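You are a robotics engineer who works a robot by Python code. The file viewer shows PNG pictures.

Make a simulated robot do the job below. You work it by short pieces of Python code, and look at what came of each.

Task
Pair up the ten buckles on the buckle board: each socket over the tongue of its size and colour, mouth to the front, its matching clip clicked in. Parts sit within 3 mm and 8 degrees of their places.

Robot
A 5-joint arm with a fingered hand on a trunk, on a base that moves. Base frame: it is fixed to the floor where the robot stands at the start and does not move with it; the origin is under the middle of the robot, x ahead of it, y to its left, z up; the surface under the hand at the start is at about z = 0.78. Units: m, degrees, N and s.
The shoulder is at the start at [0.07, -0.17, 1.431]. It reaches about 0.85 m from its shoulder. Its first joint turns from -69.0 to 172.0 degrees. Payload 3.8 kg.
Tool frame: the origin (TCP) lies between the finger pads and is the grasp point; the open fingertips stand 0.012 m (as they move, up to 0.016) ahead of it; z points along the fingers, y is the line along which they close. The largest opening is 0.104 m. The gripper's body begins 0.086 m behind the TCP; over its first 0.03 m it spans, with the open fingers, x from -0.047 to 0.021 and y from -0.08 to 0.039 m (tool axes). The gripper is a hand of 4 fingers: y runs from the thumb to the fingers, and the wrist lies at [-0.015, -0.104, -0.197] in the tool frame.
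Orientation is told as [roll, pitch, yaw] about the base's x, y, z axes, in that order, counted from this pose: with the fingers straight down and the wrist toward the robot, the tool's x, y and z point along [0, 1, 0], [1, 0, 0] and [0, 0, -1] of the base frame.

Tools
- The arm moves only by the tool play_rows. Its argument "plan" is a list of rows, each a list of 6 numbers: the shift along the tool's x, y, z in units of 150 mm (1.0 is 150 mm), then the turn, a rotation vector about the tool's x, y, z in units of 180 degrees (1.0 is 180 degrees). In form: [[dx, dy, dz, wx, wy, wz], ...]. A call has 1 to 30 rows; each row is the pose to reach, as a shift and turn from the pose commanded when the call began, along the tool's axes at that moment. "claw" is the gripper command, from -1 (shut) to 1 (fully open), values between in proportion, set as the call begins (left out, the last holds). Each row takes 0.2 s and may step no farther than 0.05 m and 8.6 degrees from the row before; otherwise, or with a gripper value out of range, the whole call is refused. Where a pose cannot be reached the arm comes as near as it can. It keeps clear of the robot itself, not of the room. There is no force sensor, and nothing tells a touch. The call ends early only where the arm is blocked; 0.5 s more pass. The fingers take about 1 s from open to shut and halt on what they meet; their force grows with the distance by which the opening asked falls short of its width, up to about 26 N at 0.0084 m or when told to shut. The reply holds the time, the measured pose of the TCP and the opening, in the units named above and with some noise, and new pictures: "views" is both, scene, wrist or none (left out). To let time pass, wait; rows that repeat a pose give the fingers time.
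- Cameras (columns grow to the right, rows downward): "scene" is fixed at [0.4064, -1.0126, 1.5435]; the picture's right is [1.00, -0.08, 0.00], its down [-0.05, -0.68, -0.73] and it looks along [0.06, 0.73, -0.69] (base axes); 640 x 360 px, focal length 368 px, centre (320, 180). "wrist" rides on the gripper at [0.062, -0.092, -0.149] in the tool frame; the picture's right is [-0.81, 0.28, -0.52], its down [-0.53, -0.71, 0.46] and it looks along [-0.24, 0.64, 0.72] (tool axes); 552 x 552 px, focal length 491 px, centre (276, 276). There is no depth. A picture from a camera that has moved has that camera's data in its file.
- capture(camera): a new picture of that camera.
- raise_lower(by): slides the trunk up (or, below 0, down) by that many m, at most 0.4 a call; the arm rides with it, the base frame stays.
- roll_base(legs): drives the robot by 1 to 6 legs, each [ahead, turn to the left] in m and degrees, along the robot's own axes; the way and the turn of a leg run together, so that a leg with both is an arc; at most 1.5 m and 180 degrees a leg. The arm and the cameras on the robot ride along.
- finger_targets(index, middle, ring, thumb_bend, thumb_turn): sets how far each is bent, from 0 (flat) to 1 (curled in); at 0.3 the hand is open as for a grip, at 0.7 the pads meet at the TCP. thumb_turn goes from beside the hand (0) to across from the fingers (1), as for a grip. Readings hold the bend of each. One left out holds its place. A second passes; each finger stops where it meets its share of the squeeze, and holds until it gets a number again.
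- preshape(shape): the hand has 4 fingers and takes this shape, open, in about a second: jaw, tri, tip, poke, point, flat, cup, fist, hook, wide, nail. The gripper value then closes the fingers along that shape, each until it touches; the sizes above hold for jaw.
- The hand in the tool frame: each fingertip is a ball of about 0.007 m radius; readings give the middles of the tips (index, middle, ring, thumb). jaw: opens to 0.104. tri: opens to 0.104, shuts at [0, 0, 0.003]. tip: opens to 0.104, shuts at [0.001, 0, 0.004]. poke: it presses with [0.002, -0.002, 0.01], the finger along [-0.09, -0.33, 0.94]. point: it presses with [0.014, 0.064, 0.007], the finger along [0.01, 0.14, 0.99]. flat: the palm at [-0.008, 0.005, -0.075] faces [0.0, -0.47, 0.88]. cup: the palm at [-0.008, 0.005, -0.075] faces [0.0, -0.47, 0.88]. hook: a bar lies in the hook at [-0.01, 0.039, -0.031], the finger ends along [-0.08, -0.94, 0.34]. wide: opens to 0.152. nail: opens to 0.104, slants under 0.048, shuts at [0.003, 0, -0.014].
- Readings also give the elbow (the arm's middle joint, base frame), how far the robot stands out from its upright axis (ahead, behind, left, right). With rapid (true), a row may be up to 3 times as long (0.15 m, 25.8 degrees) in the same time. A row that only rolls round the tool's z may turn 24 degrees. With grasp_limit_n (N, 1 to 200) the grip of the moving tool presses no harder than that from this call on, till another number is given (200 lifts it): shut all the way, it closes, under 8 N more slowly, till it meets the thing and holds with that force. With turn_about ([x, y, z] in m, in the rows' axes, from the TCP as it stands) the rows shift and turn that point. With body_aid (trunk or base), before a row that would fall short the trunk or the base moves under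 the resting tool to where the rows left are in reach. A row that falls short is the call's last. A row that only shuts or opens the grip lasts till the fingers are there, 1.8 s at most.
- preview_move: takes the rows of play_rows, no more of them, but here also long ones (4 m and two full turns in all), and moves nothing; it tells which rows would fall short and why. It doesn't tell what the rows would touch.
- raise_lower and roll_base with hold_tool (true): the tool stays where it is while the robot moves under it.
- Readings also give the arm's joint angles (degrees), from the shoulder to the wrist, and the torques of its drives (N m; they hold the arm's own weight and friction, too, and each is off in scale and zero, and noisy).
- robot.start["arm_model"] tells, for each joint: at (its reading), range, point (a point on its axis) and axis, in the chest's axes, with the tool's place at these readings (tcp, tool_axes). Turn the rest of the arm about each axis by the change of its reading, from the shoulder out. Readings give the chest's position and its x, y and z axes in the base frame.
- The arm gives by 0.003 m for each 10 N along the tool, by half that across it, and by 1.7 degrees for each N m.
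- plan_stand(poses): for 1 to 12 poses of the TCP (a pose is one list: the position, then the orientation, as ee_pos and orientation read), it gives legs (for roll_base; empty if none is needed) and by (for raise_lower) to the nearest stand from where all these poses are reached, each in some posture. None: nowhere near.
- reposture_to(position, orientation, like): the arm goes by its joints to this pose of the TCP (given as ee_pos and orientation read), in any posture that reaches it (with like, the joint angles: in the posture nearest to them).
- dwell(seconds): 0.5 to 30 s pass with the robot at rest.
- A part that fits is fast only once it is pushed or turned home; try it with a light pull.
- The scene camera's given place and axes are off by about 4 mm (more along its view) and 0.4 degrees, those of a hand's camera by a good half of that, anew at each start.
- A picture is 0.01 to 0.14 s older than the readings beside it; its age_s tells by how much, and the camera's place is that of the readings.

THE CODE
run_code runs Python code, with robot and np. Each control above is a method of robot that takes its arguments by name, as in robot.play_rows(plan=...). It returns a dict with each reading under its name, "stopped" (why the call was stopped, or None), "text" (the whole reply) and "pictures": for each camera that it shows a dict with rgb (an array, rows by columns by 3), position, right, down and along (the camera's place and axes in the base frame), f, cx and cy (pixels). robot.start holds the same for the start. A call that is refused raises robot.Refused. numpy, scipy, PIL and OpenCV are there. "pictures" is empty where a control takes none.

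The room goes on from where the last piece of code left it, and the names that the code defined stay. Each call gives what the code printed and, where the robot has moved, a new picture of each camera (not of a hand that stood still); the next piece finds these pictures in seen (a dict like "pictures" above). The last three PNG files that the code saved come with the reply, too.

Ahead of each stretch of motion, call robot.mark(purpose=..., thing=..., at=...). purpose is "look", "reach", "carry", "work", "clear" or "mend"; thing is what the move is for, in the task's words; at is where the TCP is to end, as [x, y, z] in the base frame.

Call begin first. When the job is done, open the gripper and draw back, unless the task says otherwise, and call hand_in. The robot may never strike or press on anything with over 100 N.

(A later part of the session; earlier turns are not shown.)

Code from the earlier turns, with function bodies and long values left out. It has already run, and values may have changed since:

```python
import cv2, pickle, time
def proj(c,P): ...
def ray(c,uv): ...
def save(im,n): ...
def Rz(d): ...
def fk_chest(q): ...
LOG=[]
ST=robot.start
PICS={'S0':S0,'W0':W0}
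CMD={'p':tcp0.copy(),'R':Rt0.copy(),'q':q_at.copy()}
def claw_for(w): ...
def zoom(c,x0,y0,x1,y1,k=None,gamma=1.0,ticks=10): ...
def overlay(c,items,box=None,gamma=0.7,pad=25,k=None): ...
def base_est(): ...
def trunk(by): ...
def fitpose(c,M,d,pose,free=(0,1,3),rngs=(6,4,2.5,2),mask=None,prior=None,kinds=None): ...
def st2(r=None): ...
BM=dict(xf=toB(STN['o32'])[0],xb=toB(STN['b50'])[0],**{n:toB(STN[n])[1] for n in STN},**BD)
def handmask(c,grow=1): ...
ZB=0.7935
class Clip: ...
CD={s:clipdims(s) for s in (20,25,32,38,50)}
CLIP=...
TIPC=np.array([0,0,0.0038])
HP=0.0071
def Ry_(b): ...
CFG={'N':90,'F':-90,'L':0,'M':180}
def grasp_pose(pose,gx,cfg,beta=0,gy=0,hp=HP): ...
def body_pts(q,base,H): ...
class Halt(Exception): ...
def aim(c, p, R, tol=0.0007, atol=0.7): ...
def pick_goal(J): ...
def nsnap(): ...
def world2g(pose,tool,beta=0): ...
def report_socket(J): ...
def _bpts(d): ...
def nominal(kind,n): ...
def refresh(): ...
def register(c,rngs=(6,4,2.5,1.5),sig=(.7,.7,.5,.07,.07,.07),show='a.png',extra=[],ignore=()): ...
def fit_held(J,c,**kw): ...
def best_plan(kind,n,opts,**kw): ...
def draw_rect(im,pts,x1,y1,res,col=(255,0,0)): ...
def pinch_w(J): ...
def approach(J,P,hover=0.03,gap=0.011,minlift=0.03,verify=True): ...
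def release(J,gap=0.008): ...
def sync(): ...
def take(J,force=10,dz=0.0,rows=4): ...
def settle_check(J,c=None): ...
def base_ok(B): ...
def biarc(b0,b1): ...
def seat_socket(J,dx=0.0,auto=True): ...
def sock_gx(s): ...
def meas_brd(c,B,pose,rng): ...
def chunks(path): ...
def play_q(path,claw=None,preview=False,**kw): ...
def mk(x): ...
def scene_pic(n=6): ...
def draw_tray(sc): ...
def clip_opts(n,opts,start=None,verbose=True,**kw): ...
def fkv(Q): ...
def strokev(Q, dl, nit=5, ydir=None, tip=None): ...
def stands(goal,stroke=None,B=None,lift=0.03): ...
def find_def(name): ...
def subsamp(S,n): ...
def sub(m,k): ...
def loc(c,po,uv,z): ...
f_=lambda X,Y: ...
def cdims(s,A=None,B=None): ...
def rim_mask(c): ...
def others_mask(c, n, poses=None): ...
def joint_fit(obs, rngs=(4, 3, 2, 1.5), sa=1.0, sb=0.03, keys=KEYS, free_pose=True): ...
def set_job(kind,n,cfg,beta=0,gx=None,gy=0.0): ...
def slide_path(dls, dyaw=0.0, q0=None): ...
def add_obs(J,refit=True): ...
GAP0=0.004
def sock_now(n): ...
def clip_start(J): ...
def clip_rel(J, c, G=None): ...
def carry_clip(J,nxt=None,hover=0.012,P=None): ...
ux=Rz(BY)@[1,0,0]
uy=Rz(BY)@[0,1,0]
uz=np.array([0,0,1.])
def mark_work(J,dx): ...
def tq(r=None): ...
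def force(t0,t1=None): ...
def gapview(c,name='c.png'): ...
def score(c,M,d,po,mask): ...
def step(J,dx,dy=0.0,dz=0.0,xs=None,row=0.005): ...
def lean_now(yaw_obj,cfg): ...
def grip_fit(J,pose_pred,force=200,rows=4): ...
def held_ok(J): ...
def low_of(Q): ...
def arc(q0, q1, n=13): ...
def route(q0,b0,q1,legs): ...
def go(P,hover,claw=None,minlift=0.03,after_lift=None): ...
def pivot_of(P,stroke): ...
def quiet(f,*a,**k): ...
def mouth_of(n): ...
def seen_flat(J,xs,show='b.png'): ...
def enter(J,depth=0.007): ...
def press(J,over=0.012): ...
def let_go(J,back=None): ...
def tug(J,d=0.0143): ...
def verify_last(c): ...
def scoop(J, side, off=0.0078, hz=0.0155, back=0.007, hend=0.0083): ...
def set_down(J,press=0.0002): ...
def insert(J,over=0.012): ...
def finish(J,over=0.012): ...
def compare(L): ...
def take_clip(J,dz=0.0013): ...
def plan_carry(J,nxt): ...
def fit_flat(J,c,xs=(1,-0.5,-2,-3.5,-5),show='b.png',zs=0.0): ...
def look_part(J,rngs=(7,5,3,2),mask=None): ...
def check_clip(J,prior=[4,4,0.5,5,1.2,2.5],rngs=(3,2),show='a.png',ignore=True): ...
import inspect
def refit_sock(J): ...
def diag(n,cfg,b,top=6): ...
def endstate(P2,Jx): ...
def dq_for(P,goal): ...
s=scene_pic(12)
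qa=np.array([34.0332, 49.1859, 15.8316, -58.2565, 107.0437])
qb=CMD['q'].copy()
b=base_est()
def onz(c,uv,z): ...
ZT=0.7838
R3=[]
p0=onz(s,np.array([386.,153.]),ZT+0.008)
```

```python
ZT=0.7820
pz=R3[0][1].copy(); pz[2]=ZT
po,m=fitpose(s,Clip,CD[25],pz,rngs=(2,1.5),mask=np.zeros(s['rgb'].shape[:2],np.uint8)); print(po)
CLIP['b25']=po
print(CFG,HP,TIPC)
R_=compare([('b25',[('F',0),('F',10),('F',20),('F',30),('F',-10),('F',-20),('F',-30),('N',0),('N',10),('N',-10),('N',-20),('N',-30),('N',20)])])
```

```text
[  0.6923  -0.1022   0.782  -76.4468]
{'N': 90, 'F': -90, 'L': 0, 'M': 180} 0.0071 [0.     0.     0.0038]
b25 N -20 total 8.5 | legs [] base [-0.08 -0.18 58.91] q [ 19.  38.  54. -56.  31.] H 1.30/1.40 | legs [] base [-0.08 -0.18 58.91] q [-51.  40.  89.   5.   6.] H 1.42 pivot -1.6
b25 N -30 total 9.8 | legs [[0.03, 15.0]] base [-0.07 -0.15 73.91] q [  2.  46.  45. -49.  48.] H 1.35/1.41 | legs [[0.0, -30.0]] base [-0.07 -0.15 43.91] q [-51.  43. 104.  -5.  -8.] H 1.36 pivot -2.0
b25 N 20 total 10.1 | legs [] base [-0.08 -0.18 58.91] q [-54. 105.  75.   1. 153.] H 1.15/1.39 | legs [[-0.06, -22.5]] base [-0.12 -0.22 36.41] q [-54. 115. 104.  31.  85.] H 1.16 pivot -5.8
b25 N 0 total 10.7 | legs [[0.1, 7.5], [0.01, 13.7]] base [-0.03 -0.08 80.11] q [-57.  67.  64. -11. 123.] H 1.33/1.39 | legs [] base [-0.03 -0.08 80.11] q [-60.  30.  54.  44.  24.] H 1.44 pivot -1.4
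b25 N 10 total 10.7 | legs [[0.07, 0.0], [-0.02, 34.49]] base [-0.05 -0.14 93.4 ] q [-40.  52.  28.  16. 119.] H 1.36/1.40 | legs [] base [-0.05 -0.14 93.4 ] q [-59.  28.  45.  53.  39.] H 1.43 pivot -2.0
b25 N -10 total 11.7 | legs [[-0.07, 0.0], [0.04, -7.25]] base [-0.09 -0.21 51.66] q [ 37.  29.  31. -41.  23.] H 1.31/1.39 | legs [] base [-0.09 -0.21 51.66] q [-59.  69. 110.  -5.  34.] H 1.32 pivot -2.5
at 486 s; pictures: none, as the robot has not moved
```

```python
prev=None
for i,(tag,r) in enumerate(LOG):
    if 'gripper_width' not in r or 'fingertips' not in r: continue
    if r['clock']>270 and prev is not None and (prev['gripper_width']-r['gripper_width']>0.008):
        f=np.array(r['fingertips']); nxt=[LOG[j][1]['gripper_width'] for j in range(i,min(i+6,len(LOG)))]
        print(r['clock'],'ee',r['ee_pos'],r['orientation'],'span %.1f'%((f[0,1]-f[3,1])*1e3),f[0],f[3],nxt)
    prev=r
for tot,Jx,Px,P2 in R_[:2]:
    print(Jx['cfg'],Jx['beta'],'pick',dq_for(Px,None),'place',dq_for(P2,None))
    for (qa,qb,b,H) in ((CMD['q'],Px['q'],Px['base'],Px['Hc']),(Px['q'],P2['q'],P2['base'],max(P2['Hc'],P2['H']+0.014))):
        print('  path')
        for q in arc(qa,qb)[::2]:
            P_,rad=body_pts(q,b,H); pc,Rc=fk_chest(q)[:2]; Rw=Rz(b[2])@Rc
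            print('   ',np.round(q),'tcp',np.round(Rz(b[2])@pc+[b[0],b[1],H],3),'tool z',np.round(Rw[:,2],2),'low %.3f maxx %.3f'%((P_[:,2]-rad).min(),(P_[:,0]+rad).max()))
```

```text
273.6 ee [0.5227, -0.2106, 0.8042] [-2.5, -0.2, 85.9] span 38.4 [-0.0005  0.019   0.004 ] [ 0.0001 -0.0194  0.0029] [0.0229, 0.0229, 0.0204, 0.0196, 0.0198, 0.036]
291.2 ee [0.6433, -0.4793, 0.7968] [1.6, -0.1, -2.2] span 66.5 [0.0028 0.0333 0.0032] [ 0.0006 -0.0332  0.0028] [0.0468, 0.0469, 0.0469, 0.0469, 0.0469, 0.0469]
314.4 ee [0.3776, -0.6292, 0.9694] [-20.1, -0.1, 116.1] span 72.8 [0.0005 0.036  0.0032] [-0.001  -0.0368  0.0035] [0.0573, 0.0573, 0.0573, 0.0573, 0.0569, 0.036]
320.7 ee [0.3727, -0.6193, 0.7959] [-20.4, 0.0, 116.0] span 54.2 [-0.0002  0.0246  0.0034] [-0.0009 -0.0296  0.0029] [0.036, 0.0387, 0.0382, 0.0391, 0.039, 0.0381]
347.2 ee [0.5351, -0.5923, 0.7969] [0.1, -0.1, 33.9] span 66.8 [-0.0003  0.0327  0.0042] [-0.0002 -0.0341  0.0027] [0.0454, 0.045, 0.045, 0.0449, 0.0451, 0.0451]
370.8 ee [0.3831, -0.4849, 0.8363] [-9.9, 0.3, -89.5] span 72.5 [0.0004 0.036  0.0041] [ 0.0001 -0.0365  0.0027] [0.057, 0.057, 0.057, 0.0353, 0.0351, 0.0373]
374.7 ee [0.382, -0.4858, 0.7968] [-9.9, 0.2, -89.6] span 53.5 [-0.0006  0.0258  0.0036] [-0.0002 -0.0277  0.0023] [0.0353, 0.0351, 0.0373, 0.0365, 0.0364, 0.0364]
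396.5 ee [0.4977, -0.4655, 0.8808] [-10.1, -0.2, 77.2] span 58.0 [-0.0005  0.0293  0.0038] [-0.0007 -0.0287  0.0033] [0.0435, 0.0435, 0.0434, 0.0429, 0.0434, 0.0267]
403.3 ee [0.5011, -0.4628, 0.7968] [-11.7, -0.2, 77.2] span 41.4 [-0.0002  0.0195  0.0047] [ 0.0002 -0.0219  0.0026] [0.0267, 0.0272, 0.0272, 0.0272, 0.0272, 0.027]
427.4 ee [0.4399, -0.4946, 0.7967] [14.9, 0.1, -0.8] span 47.9 [-0.0006  0.0232  0.0037] [ 0.0001 -0.0247  0.0031] [0.0304, 0.0304, 0.0303, 0.0298, 0.0298, 0.0298]
445.0 ee [0.4361, -0.5466, 0.8299] [-0.1, 0.0, -74.2] span 53.8 [-0.0007  0.0272  0.004 ] [-0.0003 -0.0266  0.0027] [0.0378, 0.0378, 0.0378, 0.0378, 0.0188, 0.0189]
449.4 ee [0.4386, -0.546, 0.7963] [-0.1, 0.0, -75.1] span 36.4 [-0.0002  0.018   0.0043] [ 0.0005 -0.0184  0.0026] [0.0188, 0.0189, 0.0189, 0.0192, 0.0192, 0.019]
475.9 ee [0.6678, -0.5569, 0.7977] [15.0, 0.1, -99.2] span 42.9 [-0.0002  0.0212  0.0045] [-0.0003 -0.0217  0.003 ] [0.0249, 0.0248, 0.0248, 0.0244, 0.0, 0.0]
485.1 ee [0.3508, -0.2527, 0.8453] [15.0, 0.1, -92.5] span 5.1 [0.0021 0.0037 0.0036] [-0.0045 -0.0014  0.0018] [0.0, 0.0]
N -20 pick [[0.7, 0.0, -1.1, 0.5, -0.4, -0.6], [0.2, 0.0, 0.7, -0.8, -0.1, -3.9], [0.1, -0.6, -2.5, 3.6, -1.5, 12.5]] place [[0.0, 0.5, -0.1, 0.0, 0.5, -1.0], [0.0, 0.1, 0.6, -0.7, 0.1, -1.5], [-1.5, 1.8, 1.6, 0.4, 0.2, -8.4]]
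  path
    [ -30.   28.  109. -109.  164.] tcp [ 0.35  -0.253  0.848] tool z [ 0.26 -0.01 -0.97] low 0.825 maxx 0.406
    [ -20.   31.  101. -100.  142.] tcp [ 0.421 -0.198  0.84 ] tool z [ 0.16  0.08 -0.98] low 0.820 maxx 0.465
    [-11.  34.  93. -91. 120.] tcp [ 0.489 -0.153  0.846] tool z [ 0.07  0.1  -0.99] low 0.828 maxx 0.531
    [ -3.  36.  84. -82.  98.] tcp [ 0.551 -0.121  0.859] tool z [ 0.01  0.04 -1.  ] low 0.844 maxx 0.606
    [  5.  37.  74. -74.  75.] tcp [ 0.604 -0.103  0.872] tool z [-0.01 -0.06 -1.  ] low 0.856 maxx 0.669
    [ 12.  38.  64. -65.  53.] tcp [ 0.649 -0.094  0.884] tool z [ 0.01 -0.2  -0.98] low 0.863 maxx 0.718
    [ 19.  38.  54. -56.  31.] tcp [ 0.688 -0.09   0.894] tool z [ 0.08 -0.33 -0.94] low 0.869 maxx 0.756
  path
    [ 19.  38.  54. -56.  31.] tcp [ 0.688 -0.09   0.961] tool z [ 0.08 -0.33 -0.94] low 0.935 maxx 0.756
    [  9.  40.  61. -46.  27.] tcp [ 0.679 -0.108  0.944] tool z [ 0.24 -0.34 -0.91] low 0.916 maxx 0.737
    [ -2.  41.  68. -36.  23.] tcp [ 0.651 -0.121  0.925] tool z [ 0.36 -0.31 -0.88] low 0.895 maxx 0.699
    [-14.  42.  74. -26.  18.] tcp [ 0.602 -0.138  0.9  ] tool z [ 0.43 -0.24 -0.87] low 0.869 maxx 0.641
    [-26.  42.  80. -16.  14.] tcp [ 0.531 -0.165  0.872] tool z [ 0.45 -0.17 -0.88] low 0.842 maxx 0.571
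    [-38.  41.  84.  -5.  10.] tcp [ 0.445 -0.205  0.851] tool z [ 0.41 -0.09 -0.91] low 0.823 maxx 0.488
    [-51.  40.  89.   5.   6.] tcp [ 0.351 -0.255  0.848] tool z [ 0.34 -0.02 -0.94] low 0.823 maxx 0.396
N -30 pick [[0.8, 0.0, -1.2, 0.6, -0.6, -0.7], [0.2, 0.0, 0.4, -0.5, -0.2, -1.8], [-0.9, -0.0, 0.3, 1.7, -0.7, 2.7]] place [[0.1, 0.5, -0.0, -0.1, 0.5, -1.0], [0.0, 0.1, 0.7, -0.7, 0.1, -2.3], [-1.2, 2.1, 1.0, 0.7, 0.6, -7.1]]
  path
    [ -30.   28.  109. -109.  164.] tcp [ 0.367 -0.113  0.862] tool z [ 0.25  0.06 -0.97] low 0.839 maxx 0.411
    [-23.  32.  99. -99. 145.] tcp [ 0.429 -0.076  0.845] tool z [ 0.16  0.07 -0.98] low 0.825 maxx 0.469
    [-18.  37.  89. -89. 125.] tcp [ 0.492 -0.051  0.84 ] tool z [ 0.09  0.02 -1.  ] low 0.823 maxx 0.539
    [-12.  40.  78. -79. 106.] tcp [ 0.552 -0.041  0.84 ] tool z [ 0.05 -0.07 -1.  ] low 0.825 maxx 0.609
    [ -7.  43.  68. -69.  86.] tcp [ 0.605 -0.045  0.843] tool z [ 0.05 -0.2  -0.98] low 0.823 maxx 0.668
    [ -3.  45.  56. -59.  67.] tcp [ 0.65  -0.063  0.847] tool z [ 0.07 -0.35 -0.94] low 0.821 maxx 0.716
    [  2.  46.  45. -49.  48.] tcp [ 0.689 -0.09   0.851] tool z [ 0.12 -0.49 -0.87] low 0.820 maxx 0.753
  path
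    [  2.  46.  45. -49.  48.] tcp [ 0.618 -0.475  0.854] tool z [-0.14 -0.48 -0.87] low 0.823 maxx 0.692
    [ -5.  49.  57. -42.  38.] tcp [ 0.646 -0.439  0.878] tool z [ 0.06 -0.53 -0.85] low 0.846 maxx 0.713
    [-13.  50.  68. -34.  29.] tcp [ 0.646 -0.39   0.89 ] tool z [ 0.25 -0.52 -0.82] low 0.857 maxx 0.702
    [-21.  50.  78. -27.  20.] tcp [ 0.61  -0.339  0.885] tool z [ 0.4  -0.44 -0.8 ] low 0.851 maxx 0.655
    [-30.  49.  88. -19.  11.] tcp [ 0.542 -0.298  0.868] tool z [ 0.49 -0.32 -0.81] low 0.834 maxx 0.579
    [-41.  46.  96. -12.   1.] tcp [ 0.45  -0.271  0.853] tool z [ 0.51 -0.17 -0.84] low 0.821 maxx 0.491
    [-51.  43. 104.  -5.  -8.] tcp [ 0.351 -0.255  0.855] tool z [ 0.5  -0.03 -0.87] low 0.825 maxx 0.393
at 486 s; pictures: none, as the robot has not moved
```

```python
CLIP['b25'][3]=-71.0; CLIP['b25'][:2]=[0.6932,-0.102]
A2=clip_opts('b25',[('N',-20)])
_,J,P,P2=A2[0]
assert not P['legs']
J['open']=pinch_w(J)+0.016
robot.mark(purpose='mend',thing=J['name'],at=[float(x) for x in P['goal'][0]])
go(P,0.032,claw=claw_for(J['open']),minlift=0.03)
c=nsnap(); c1=c; p0=CLIP['b25'].copy(); mk_=handmask(c); R4=[]
for dx in (0,-3,3):
    for dy in (0,-3,3):
        for dyw in (-6,0,6):
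            p,m=fitpose(c,Clip,CD[25],p0+np.r_[dx/1000,dy/1000,0,dyw],rngs=(7,5,3,2),mask=mk_); R4.append((score(c,Clip,CD[25],p,mk_),p,m))
R4.sort(key=lambda t:-t[0]); print([(round(a),np.round(p,4).tolist()) for a,p,m in R4[:4]])
p,m=fitpose(c,Clip,CD[25],R4[0][1],free=(0,1,2,3),rngs=(3,2,1.5),mask=mk_); print('z free',p,m['rms'],m['n'],m['sd'])
save(overlay(c,[(Clip,CD[25],p,m)],pad=30,k=5,gamma=0.6),'a.png')
```

```text
b25 N -20 total 7.9 | legs [] base [-0.08 -0.18 58.91] q [ 21.  37.  46. -45.  26.] H 1.33/1.39 base | legs [] base [-0.08 -0.18 58.91] q [-51.  40.  89.   5.   6.] H 1.42/1.46
z cmd 0.8247 ee [0.6875, -0.0901, 0.8235] [-20.2, 0.3, 19.1] w 0.0472 tips [-0.0006, 0.0309, 0.0037] [0.0005, -0.0321, 0.0023] tq [ 8.85 11.93  5.17  0.61  0.08] dq [ 0.21 -0.04 -0.15 -0.28 -0.37]
[(70, [0.6974, -0.0959, 0.782, -68.2898]), (69, [0.6972, -0.096, 0.782, -68.523]), (56, [0.6924, -0.0979, 0.782, -68.5443]), (54, [0.6936, -0.0975, 0.782, -68.3773])]
z free [  0.6974  -0.096    0.782  -68.3927] 0.48159712204168903 129 [0.4156 0.2113 0.4947 0.246 ]
at 492 s; pictures: scene, wrist, a.png
```

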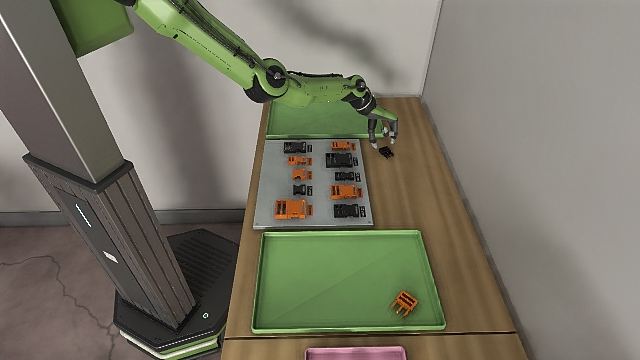

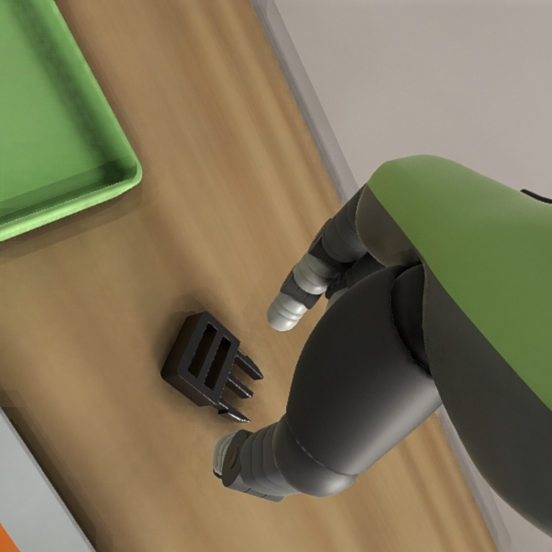

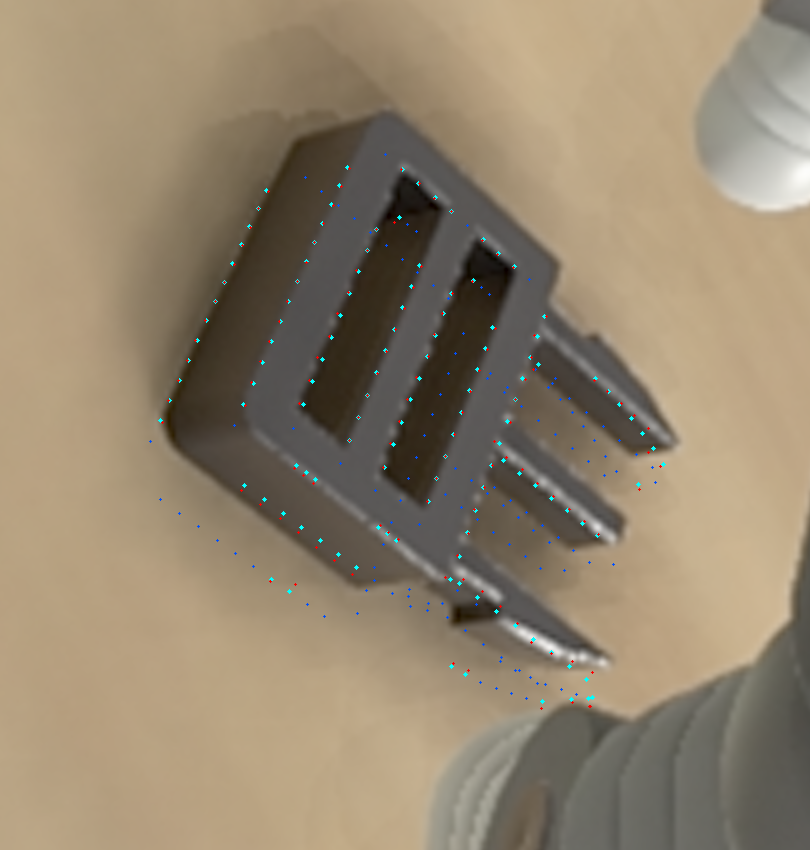

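```python
p0=np.array([0.6974,-0.096,ZT,-68.3]); ex=Rz(p0[3])[:,0]; ey=Rz(p0[3])[:,1]; R4=[]
for dx in (0,-2,2):
    for dy in (2,4,6,8):
        p=p0.copy(); p[:3]+=ex*dx/1000+ey*dy/1000
        p,m=fitpose(c,Clip,CD[25],p,rngs=(5,3,2),mask=mk_); R4.append((score(c,Clip,CD[25],p,mk_),p,m))
R4.sort(key=lambda t:-t[0]); print([(round(a),np.round(p,4).tolist()) for a,p,m in R4[:4]])
for dz in (-0.003,0,0.003):
    p=R4[0][1].copy(); d_=p[:3]-c['position']; p[:3]+=d_*dz/d_[2]
    p,m=fitpose(c,Clip,CD[25],p,free=(0,1,2,3),rngs=(3,2,1.5),mask=mk_); print('z free',p,m['rms'],m['n'],m['sd'])
save(overlay(c,[(Clip,CD[25],p,m)],pad=30,k=6,gamma=0.6),'a.png')
print('scene view of it',proj(s,p[:3]+[0,0,0.005]),proj(s,np.array([0.6937,-0.1035,0.7888])))
```

```text
[(114, [0.7009, -0.0946, 0.782, -69.2692]), (114, [0.7009, -0.0946, 0.782, -69.211]), (114, [0.7009, -0.0946, 0.782, -69.2121]), (114, [0.7009, -0.0946, 0.782, -69.209])]
z free [  0.7006  -0.0944   0.7824 -69.2194] 0.28940218629903713 170 [0.2792 0.1439 0.3286 0.1458]
z free [  0.7006  -0.0944   0.7824 -69.2269] 0.2871517233213569 170 [0.2788 0.1438 0.3283 0.1453]
z free [  0.7006  -0.0944   0.7824 -69.2187] 0.2880794510091771 170 [0.2796 0.1442 0.3294 0.1458]
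scene view of it [388.511  151.2852] [387.049  152.8029]
at 492 s; pictures: a.png
```

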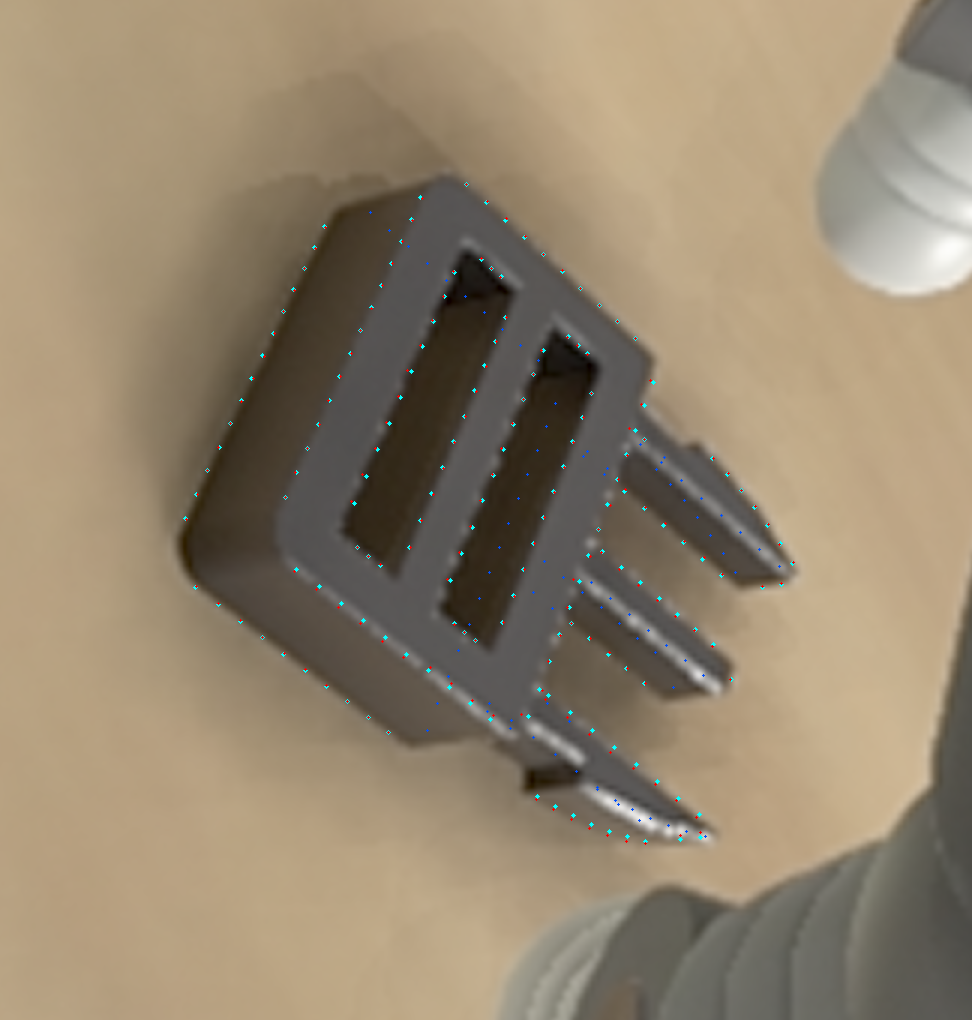

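```python
J['pose']=p.copy(); J['pose'][2]=0.7822; J['pose'][:2]=[0.70075,-0.0945]; J['c']=c
def descend(J,dz=0.001):
    J['db'][J['n']]=J['pose']; p,R=pick_goal(J); p[2]+=dz
    by=aim(J['c'],p,R,tol=0.0015,atol=1.5); trunk(by); st2()
    c=nsnap(); mk_=handmask(c)
    po,m=fitpose(c,J['M'],J['d'],J['pose'],free=(0,1,2,3),rngs=(4,3,2),mask=mk_,prior=[3,3,1.0,3]); print('refit',po,'rms %.2f n %d'%(m['rms'],m['n']),m['sd'])
    G0=world2g(J['pose'],c['toolfit'],J['beta']); G1=world2g(po,c['toolfit'],J['beta']); print('in grip frame',np.round(G0[:3]*1e3,1),np.round(G0[3:],1),'| refit',np.round(G1[:3]*1e3,1))
    save(overlay(c,[(J['M'],J['d'],po,m)],pad=30,k=5,gamma=0.6),'a.png'); return G0,G1
G0,G1=descend(J,0.001)
```

```text
aim: shift mm [  8.4875   7.0793 -30.2335] yaw 1.69 tilt [ 0.3172 -0.1893]
z cmd 0.7944 ee [0.6952, -0.0835, 0.7926] [-20.1, 0.3, 20.6] w 0.0473 tips [-0.0006, 0.0309, 0.0037] [0.0005, -0.0321, 0.0023] tq [ 9.22 11.41  4.83  0.62  0.08] dq [ 0.07 -0.04  0.16 -0.45 -0.12]
refit [  0.7007  -0.0942   0.7816 -69.5051] rms 0.32 n 128 [0.2664 0.1508 0.273  0.2295]
in grip frame [ 12.3   0.6 -11.2] [0.2 0.3 0.1] | refit [ 12.    0.7 -11.8]
at 494 s; pictures: scene, wrist, a.png
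```

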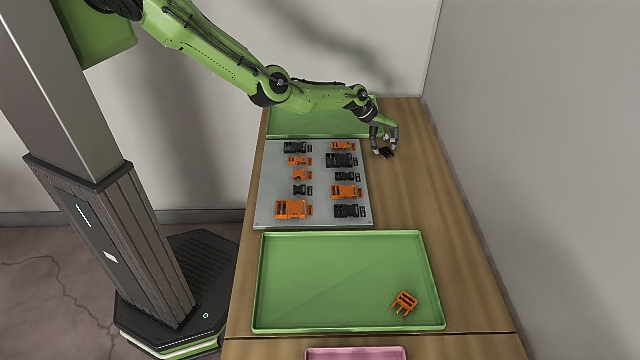

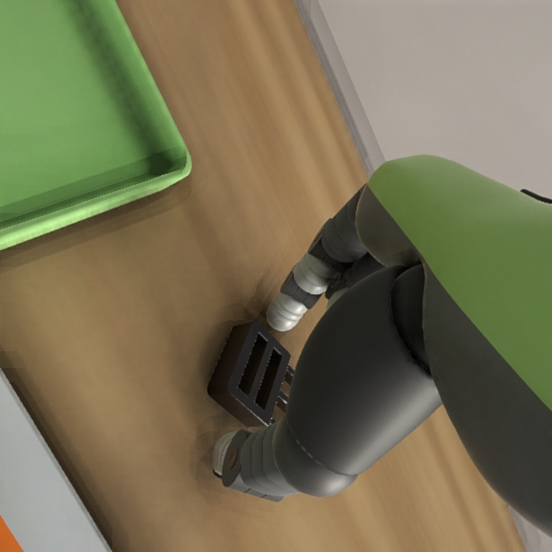

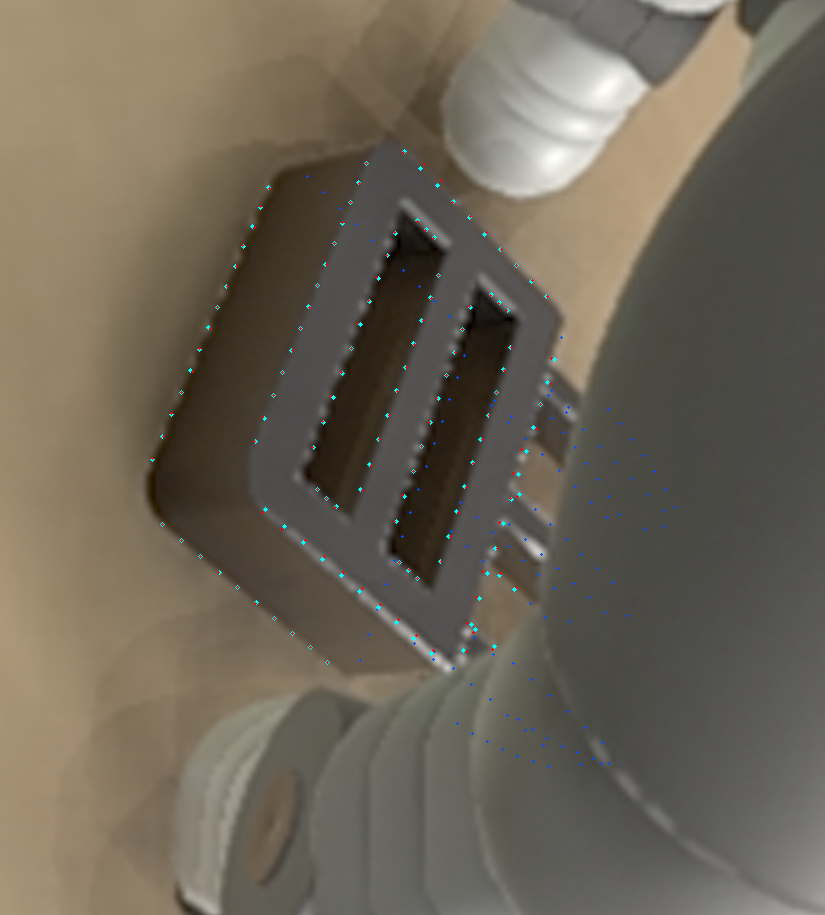

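```python
J['pose'][2]=0.7819
grip_fit(J,J['pose']); CLIP.pop('b25',None)
def span_excess(J):
    f=np.array(ST['fingertips']); return (f[0,1]-f[3,1]-J['d']['W'])*1e3
print('span - W: %.1f mm (good 7.6..8.8)'%span_excess(J))
```

```text
z cmd 0.7944 ee [0.6951, -0.0834, 0.7924] [-20.1, 0.3, 20.6] w 0.0266 tips [0.0007, 0.0191, 0.0042] [-0.0001, -0.0242, 0.0031] tq [ 9.87 11.13  4.61  0.47  0.05] dq [-0.03 -0.04  0.16 -0.45 -0.12]
expected [ 12.1   0.  -11.2] [0.2 0.3 0.1]
scores [65, 63, 48, 25, 24, 23, 22, 21]
held mm [ 11.6  -2.1 -11.2] deg [0.5 0.4 0.3] rms 0.27 n 88 [0.26 0.24 0.24 0.32 0.35 0.41]
held True
span - W: 10.6 mm (good 7.6..8.8)
at 495 s; pictures: scene, wrist, b.png
```

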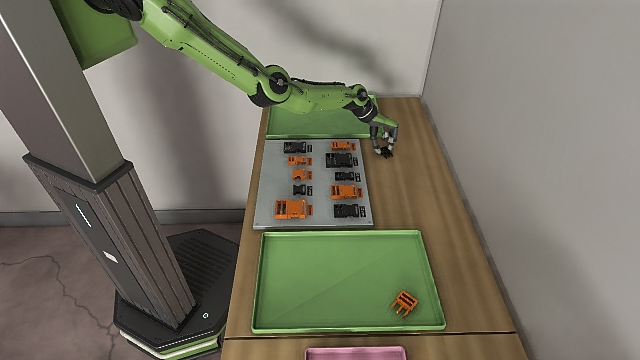

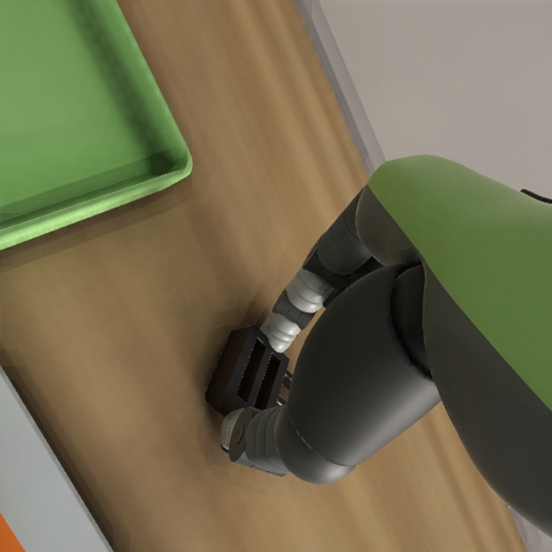

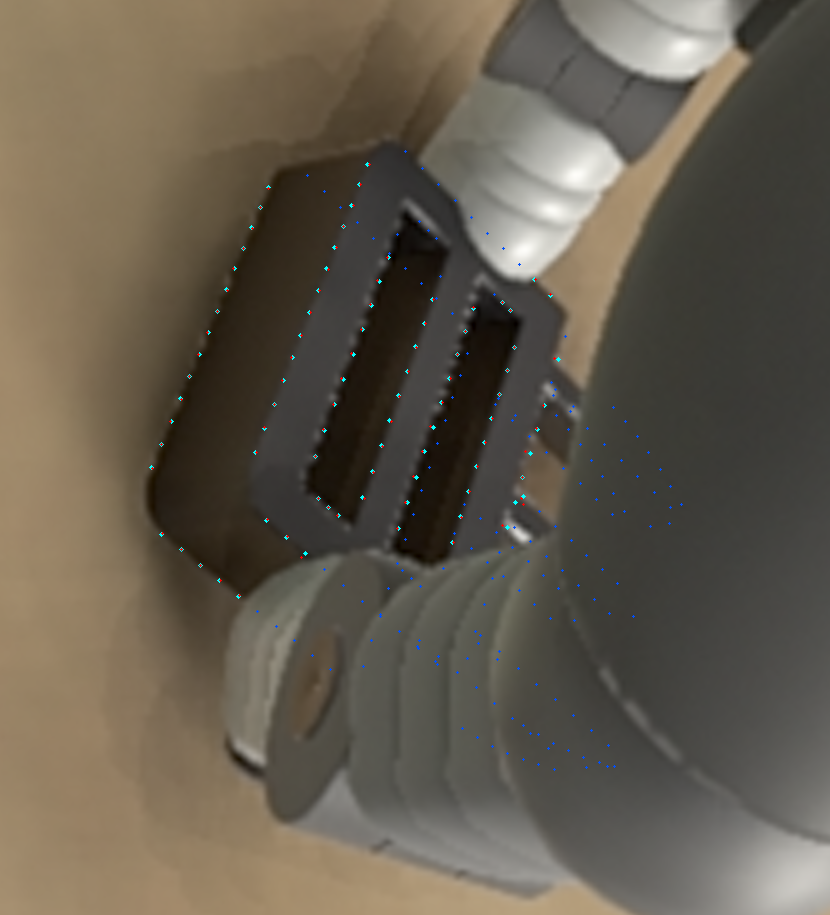

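```python
for i,(tag,r) in enumerate(LOG):
    if 'fingertips' not in r: continue
    t=r['clock']
    if 240<t<284 or 402<t<412 or 447<t<458 or t>473:
        f=np.array(r['fingertips']); print(tag,t,'z %.4f'%r['ee_pos'][2],'w',r['gripper_width'],'span %.1f'%((f[0,1]-f[3,1])*1e3),(f[0]*1e3).round(1),(f[3]*1e3).round(1),r['bend'],r['shape'])
```

```text
rows 241.0 z 0.7964 w 0.0236 span 37.5 [-0.2 19.9  4.4] [ -1.5 -17.6   2. ] [0.61, 0.95, 0.97, 0.62, 1.0] tip
trunk 242.2 z 0.8442 w 0.0224 span 37.5 [-0.2 19.9  4.4] [ -1.5 -17.6   2. ] [0.6, 1.0, 1.0, 0.62, 1.0] tip
base 244.5 z 0.8441 w 0.0222 span 37.0 [-0.2 19.9  4.4] [  2.5 -17.1   2. ] [0.61, 1.0, 1.0, 0.62, 1.0] tip
rows 247.1 z 0.8344 w 0.0223 span 37.2 [-0.2 19.9  4.4] [  1.4 -17.3   2.5] [0.61, 1.0, 1.0, 0.62, 1.0] tip
trunk 248.0 z 0.8160 w 0.0223 span 37.2 [-0.2 19.9  4.4] [  1.4 -17.3   2.5] [0.61, 1.0, 1.0, 0.62, 1.0] tip
rows 248.7 z 0.8212 w 0.0223 span 37.1 [-0.2 19.9  4.4] [  0.  -17.2   2.3] [0.61, 1.0, 1.0, 0.62, 1.0] tip
trunk 249.6 z 0.8043 w 0.0224 span 37.2 [-0.2 19.9  4.4] [ -1.3 -17.3   2.6] [0.61, 1.0, 1.0, 0.62, 1.0] tip
rows 250.8 z 0.8048 w 0.0223 span 37.2 [-0.2 19.9  4.4] [ -1.3 -17.3   2.6] [0.61, 1.0, 1.0, 0.62, 1.0] tip
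rows 252.2 z 0.8041 w 0.0224 span 36.0 [ 1.3 19.3  3.9] [  0.5 -16.7   3.1] [0.61, 1.0, 1.0, 0.61, 1.0] tip
rows 253.0 z 0.8045 w 0.0226 span 37.5 [ 1.3 19.3  3.9] [  1.7 -18.2   3. ] [0.61, 1.0, 1.0, 0.62, 1.0] tip
rows 254.0 z 0.8038 w 0.0221 span 36.2 [ 0.2 19.6  3.3] [ -1.2 -16.6   2.6] [0.61, 1.0, 1.0, 0.62, 1.0] tip
rows 255.5 z 0.8042 w 0.0382 span 47.7 [ 0.6 24.9  3.8] [ -0.6 -22.8   2.4] [0.56, 0.93, 0.95, 0.57, 1.0] tip
trunk 256.0 z 0.8048 w 0.0354 span 50.0 [ 0.6 24.8  3.2] [ -0.4 -25.2   3. ] [0.56, 0.93, 0.95, 0.57, 1.0] tip
rows 257.9 z 0.8047 w 0.0215 span 36.0 [-0.4 18.6  3.8] [  0.1 -17.4   2.9] [0.6, 1.0, 1.0, 0.63, 1.0] tip
rows 259.2 z 0.8057 w 0.0213 span 36.0 [-0.4 18.6  3.8] [  0.1 -17.4   2.9] [0.6, 1.0, 1.0, 0.63, 1.0] tip
rows 260.4 z 0.8053 w 0.0213 span 36.0 [-0.4 18.6  3.8] [  0.1 -17.4   2.9] [0.6, 1.0, 1.0, 0.63, 1.0] tip
rows 261.0 z 0.8049 w 0.0213 span 36.0 [-0.4 18.6  3.8] [  0.1 -17.4   2.9] [0.6, 1.0, 1.0, 0.63, 1.0] tip
rows 261.7 z 0.8047 w 0.0213 span 36.0 [-0.4 18.6  3.8] [  0.1 -17.4   2.9] [0.6, 1.0, 1.0, 0.63, 1.0] tip
rows 262.4 z 0.8052 w 0.0214 span 36.0 [ 0.4 19.2  2.7] [  0.8 -16.8   3.5] [0.6, 1.0, 1.0, 0.63, 1.0] tip
rows 263.1 z 0.8051 w 0.0221 span 36.9 [ 0.4 19.2  2.7] [  2.8 -17.7   2.5] [0.61, 1.0, 1.0, 0.62, 1.0] tip
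rows 264.4 z 0.8042 w 0.0215 span 35.3 [ 0.3 19.5  4.8] [ -0.5 -15.8   1.9] [0.6, 1.0, 1.0, 0.62, 1.0] tip
rows 265.1 z 0.8041 w 0.0212 span 35.3 [ 0.3 19.5  4.8] [ -0.5 -15.8   1.9] [0.6, 1.0, 1.0, 0.62, 1.0] tip
rows 265.8 z 0.8063 w 0.0211 span 36.9 [ 1.  20.   4.3] [  1.9 -16.9   3.2] [0.6, 1.0, 1.0, 0.62, 1.0] tip
rows 267.1 z 0.8048 w 0.0404 span 54.9 [ 0.1 29.   4.2] [  1.2 -25.9   2.6] [0.52, 0.94, 0.96, 0.56, 1.0] tip
rows 268.5 z 0.8051 w 0.0263 span 38.1 [ 1.3 21.   3.8] [  0.6 -17.1   3.2] [0.59, 1.0, 1.0, 0.62, 1.0] tip
rows 269.2 z 0.8048 w 0.0257 span 39.1 [ 0.3 21.7  3.8] [ -0.5 -17.4   3.2] [0.59, 1.0, 1.0, 0.62, 1.0] tip
rows 270.1 z 0.8044 w 0.0253 span 38.8 [ 0.9 21.3  4. ] [  1.1 -17.5   3.6] [0.59, 1.0, 1.0, 0.62, 1.0] tip
rows 271.4 z 0.8041 w 0.0358 span 49.1 [ 0.  23.9  3.7] [ -0.6 -25.2   2.7] [0.56, 0.95, 0.96, 0.56, 1.0] tip
rows 272.1 z 0.8040 w 0.0364 span 49.5 [ 0.  23.9  3.7] [  0.2 -25.6   3.4] [0.56, 0.93, 0.95, 0.56, 1.0] tip
rows 273.6 z 0.8042 w 0.0229 span 38.4 [-0.5 19.   4. ] [  0.1 -19.4   2.9] [0.61, 0.97, 0.99, 0.61, 1.0] tip
rows 274.7 z 0.8048 w 0.0229 span 38.4 [-0.5 19.   4. ] [  0.1 -19.4   2.9] [0.6, 1.0, 1.0, 0.61, 1.0] tip
rows 277.7 z 0.8058 w 0.0204 span 36.3 [ 2.1 18.2  3.6] [  4.2 -18.1   3. ] [0.61, 1.0, 1.0, 0.61, 1.0] tip
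rows 278.7 z 0.8048 w 0.0196 span 37.7 [ 0.3 18.7  3.6] [ -0.3 -19.    2.8] [0.6, 1.0, 1.0, 0.61, 1.0] tip
rows 279.5 z 0.8051 w 0.0198 span 36.4 [ 0.5 17.9  4.1] [  0.5 -18.5   2.6] [0.61, 1.0, 1.0, 0.61, 1.0] tip
rows 280.8 z 0.8042 w 0.036 span 51.7 [-0.6 25.9  3.5] [ -0.5 -25.8   3.2] [0.55, 0.93, 0.96, 0.56, 1.0] tip
trunk 281.9 z 0.8403 w 0.0359 span 51.4 [ 0.1 25.6  4. ] [ -0.5 -25.8   3.2] [0.55, 0.93, 0.95, 0.56, 1.0] tip
rows 403.3 z 0.7968 w 0.0267 span 41.4 [-0.2 19.5  4.7] [  0.2 -21.9   2.6] [0.6, 0.95, 0.97, 0.59, 1.0] tip
trunk 404.4 z 0.8376 w 0.0272 span 41.4 [-0.2 19.5  4.7] [  0.2 -21.9   2.6] [0.59, 1.0, 1.0, 0.59, 1.0] tip
base 405.9 z 0.8381 w 0.0272 span 41.4 [-0.2 19.5  4.7] [  0.2 -21.9   2.6] [0.6, 1.0, 1.0, 0.59, 1.0] tip
rows 408.1 z 0.8451 w 0.0272 span 41.4 [-0.2 19.5  4.7] [  0.2 -21.9   2.6] [0.6, 1.0, 1.0, 0.59, 1.0] tip
trunk 409.1 z 0.8172 w 0.0272 span 41.4 [-0.2 19.5  4.7] [  0.2 -21.9   2.6] [0.6, 1.0, 1.0, 0.59, 1.0] tip
trunk 410.0 z 0.8050 w 0.027 span 41.4 [-0.2 19.5  4.7] [  0.2 -21.9   2.6] [0.6, 1.0, 1.0, 0.59, 1.0] tip
rows 411.3 z 0.8053 w 0.0277 span 41.0 [-0.2 19.5  4.7] [  0.8 -21.5   3. ] [0.59, 1.0, 1.0, 0.59, 1.0] tip
trunk 447.2 z 0.7966 w 0.0378 span 53.8 [-0.7 27.2  4. ] [ -0.3 -26.6   2.7] [0.54, 0.93, 0.95, 0.56, 1.0] tip
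rows 449.4 z 0.7963 w 0.0188 span 36.4 [-0.2 18.   4.3] [  0.5 -18.4   2.6] [0.61, 1.0, 1.0, 0.61, 1.0] tip
trunk 450.4 z 0.8296 w 0.0189 span 36.4 [-0.2 18.   4.3] [  0.5 -18.4   2.6] [0.61, 1.0, 1.0, 0.61, 1.0] tip
base 452.5 z 0.8312 w 0.0189 span 36.4 [-0.2 18.   4.3] [  0.5 -18.4   2.6] [0.61, 1.0, 1.0, 0.61, 1.0] tip
rows 454.7 z 0.8279 w 0.0192 span 35.8 [-0.2 18.   4.3] [ -0.6 -17.8   2.6] [0.61, 1.0, 1.0, 0.62, 1.0] tip
trunk 455.4 z 0.8169 w 0.0192 span 35.8 [-0.2 18.   4.3] [ -0.6 -17.8   2.6] [0.61, 1.0, 1.0, 0.62, 1.0] tip
trunk 456.3 z 0.8329 w 0.019 span 35.6 [-0.2 18.   4.3] [ -0.3 -17.6   3.9] [0.61, 1.0, 1.0, 0.61, 1.0] tip
rows 457.1 z 0.8151 w 0.019 span 35.6 [-0.2 18.   4.3] [ -0.3 -17.6   3.9] [0.61, 1.0, 1.0, 0.61, 1.0] tip
trunk 457.9 z 0.8047 w 0.0192 span 35.5 [-0.2 18.   4.3] [ -1.4 -17.5   3.4] [0.61, 1.0, 1.0, 0.62, 1.0] tip
rows 473.3 z 0.8201 w 0.0438 span 59.6 [ 0.1 29.   4.1] [  0.2 -30.6   2.8] [0.53, 0.93, 0.95, 0.53, 1.0] tip
trunk 474.2 z 0.7990 w 0.0438 span 59.6 [ 0.1 29.   4.1] [  0.2 -30.6   2.8] [0.53, 0.93, 0.95, 0.53, 1.0] tip
rows 475.9 z 0.7977 w 0.0249 span 42.9 [-0.2 21.2  4.5] [ -0.3 -21.7   3. ] [0.6, 0.98, 1.0, 0.58, 1.0] tip
rows 476.6 z 0.7987 w 0.0248 span 42.9 [-0.2 21.2  4.5] [ -0.3 -21.7   3. ] [0.6, 1.0, 1.0, 0.58, 1.0] tip
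trunk 478.5 z 0.9128 w 0.0248 span 42.3 [-0.2 21.2  4.5] [  0.3 -21.1   2.5] [0.6, 1.0, 1.0, 0.58, 1.0] tip
base 481.1 z 0.9128 w 0.0244 span 42.3 [-0.2 21.2  4.5] [  0.3 -21.1   2.5] [0.6, 1.0, 1.0, 0.58, 1.0] tip
rows 485.1 z 0.8453 w 0.0 span 5.1 [2.1 3.7 3.6] [-4.5 -1.4  1.8] [0.7, 0.99, 1.0, 0.7, 1.0] tip
trunk 486.0 z 0.8192 w 0.0 span 5.1 [2.1 3.7 3.6] [-4.5 -1.4  1.8] [0.7, 1.0, 1.0, 0.7, 1.0] tip
trunk 486.9 z 0.8493 w 0.0 span 5.1 [2.1 3.7 3.6] [-4.5 -1.4  1.8] [0.7, 1.0, 1.0, 0.7, 1.0] tip
rows 490.6 z 0.8586 w 0.0472 span 63.0 [-0.6 30.9  3.7] [  0.5 -32.1   2.3] [0.51, 0.93, 0.95, 0.52, 1.0] tip
trunk 491.7 z 0.8235 w 0.0472 span 63.0 [-0.6 30.9  3.7] [  0.5 -32.1   2.3] [0.51, 0.93, 0.95, 0.52, 1.0] tip
rows 492.5 z 0.8220 w 0.0472 span 63.0 [-0.6 30.9  3.7] [  0.5 -32.1   2.3] [0.51, 0.93, 0.95, 0.52, 1.0] tip
trunk 493.5 z 0.7926 w 0.0473 span 63.0 [-0.6 30.9  3.7] [  0.5 -32.1   2.3] [0.51, 0.93, 0.95, 0.52, 1.0] tip
rows 495.4 z 0.7924 w 0.0266 span 43.3 [ 0.7 19.1  4.2] [ -0.1 -24.2   3.1] [0.6, 0.98, 1.0, 0.58, 1.0] tip
at 495 s; pictures: none, as the robot has not moved
```

```python
def carry_clip2(J,P,hover=0.014,purpose='carry'):
    goal=P['goal']; stroke=ux*(J['d']['Lp']+GAP0+0.004)
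    robot.mark(purpose=purpose,thing=J['name'],at=[float(x) for x in goal[0]])
    def al():
        c=nsnap(); fit_held(J,c,rngs=(3,2),prior=[4,4,2,5,3,5],show='b.png'); print('w',ST['gripper_width'],'at pick',J['w'])
        if ST['gripper_width']<J['w']-0.0012 or J['G'][2]<J['G_pick'][2]-0.0012: print('slipping'); raise Halt
    go(P,hover,after_lift=al); check_clip(J,ignore=False)
    print('pivot over the stroke',slide_path([stroke])[1])
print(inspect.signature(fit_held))
Pc=plan_carry(J,('o32','N',25)); print(dq_for(Pc,None))
Pc0=plan_carry(J,None); print(dq_for(Pc0,None))
```

```text
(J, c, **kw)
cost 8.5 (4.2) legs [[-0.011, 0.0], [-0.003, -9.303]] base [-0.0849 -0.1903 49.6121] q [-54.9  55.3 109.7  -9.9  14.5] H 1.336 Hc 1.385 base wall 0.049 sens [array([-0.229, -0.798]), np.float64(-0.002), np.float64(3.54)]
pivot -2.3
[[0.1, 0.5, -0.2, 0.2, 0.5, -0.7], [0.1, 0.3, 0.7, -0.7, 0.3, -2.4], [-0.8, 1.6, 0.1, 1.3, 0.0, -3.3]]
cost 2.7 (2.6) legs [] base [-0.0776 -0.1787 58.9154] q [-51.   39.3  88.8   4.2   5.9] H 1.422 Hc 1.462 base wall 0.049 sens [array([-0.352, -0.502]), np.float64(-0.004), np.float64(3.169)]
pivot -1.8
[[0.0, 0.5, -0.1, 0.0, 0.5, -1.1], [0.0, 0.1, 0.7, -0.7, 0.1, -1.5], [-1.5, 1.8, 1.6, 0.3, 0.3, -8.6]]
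at 495 s; pictures: none, as the robot has not moved
```

```python
def carry_clip2(J,P,hover=0.014,purpose='carry'):
    goal=P['goal']; stroke=ux*(J['d']['Lp']+GAP0+0.004)
    robot.mark(purpose=purpose,thing=J['name'],at=[float(x) for x in goal[0]])
    def al():
        c=nsnap(); fit_held(J,c,rngs=(3,2),prior=[4,4,2,5,3,5]); print('w',ST['gripper_width'],'at pick',J['w'])
        if ST['gripper_width']<J['w']-0.0015 or J['G'][2]<J['G_pick'][2]-0.0015: print('slipping'); raise Halt
    go(P,hover,after_lift=al); check_clip(J,ignore=False)
    print('pivot over the stroke',slide_path([stroke])[1])
carry_clip2(J,Pc0)
```

```text
held mm [ 12.1  -1.7 -11.7] deg [0.5 0.3 0.2] rms 0.22 n 83 [0.38 0.34 0.38 0.35 0.41 0.48]
w 0.0267 at pick 0.0266
z cmd 0.8190 ee [0.3529, -0.253, 0.8156] [-20.0, -0.4, 86.3] w 0.0273 tips [0.0014, 0.0185, 0.0036] [0.0004, -0.0225, 0.0027] tq [-6.47  7.27  3.6   0.69  0.1 ] dq [ 0.13 -0.16 -0.54  0.8  -0.1 ]
scores [58, 32, 28, 21, 20]
held mm [ 11.1  -1.8 -11.6] deg [ 0.1 -0.2  0.7] rms 0.33 n 90 [0.32 0.27 0.31 0.31 0.38 0.46]
register dv [-0.26  0.12 -0.28 -0.02 -0.01 -0.01] sd [0.41 0.2  0.28] rms 0.07 {'b25': 26, 'b20': 15, 'B': 24}
face - mouth mm [-27.42  -0.22  10.72] prong tips [-4.34 -0.37 10.45] yaw -0.36 (socket 0.87) pitch up -0.7 roll 0.2
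pivot over the stroke [-1.7814]
at 502 s; pictures: scene, wrist, b.png, a.png
```

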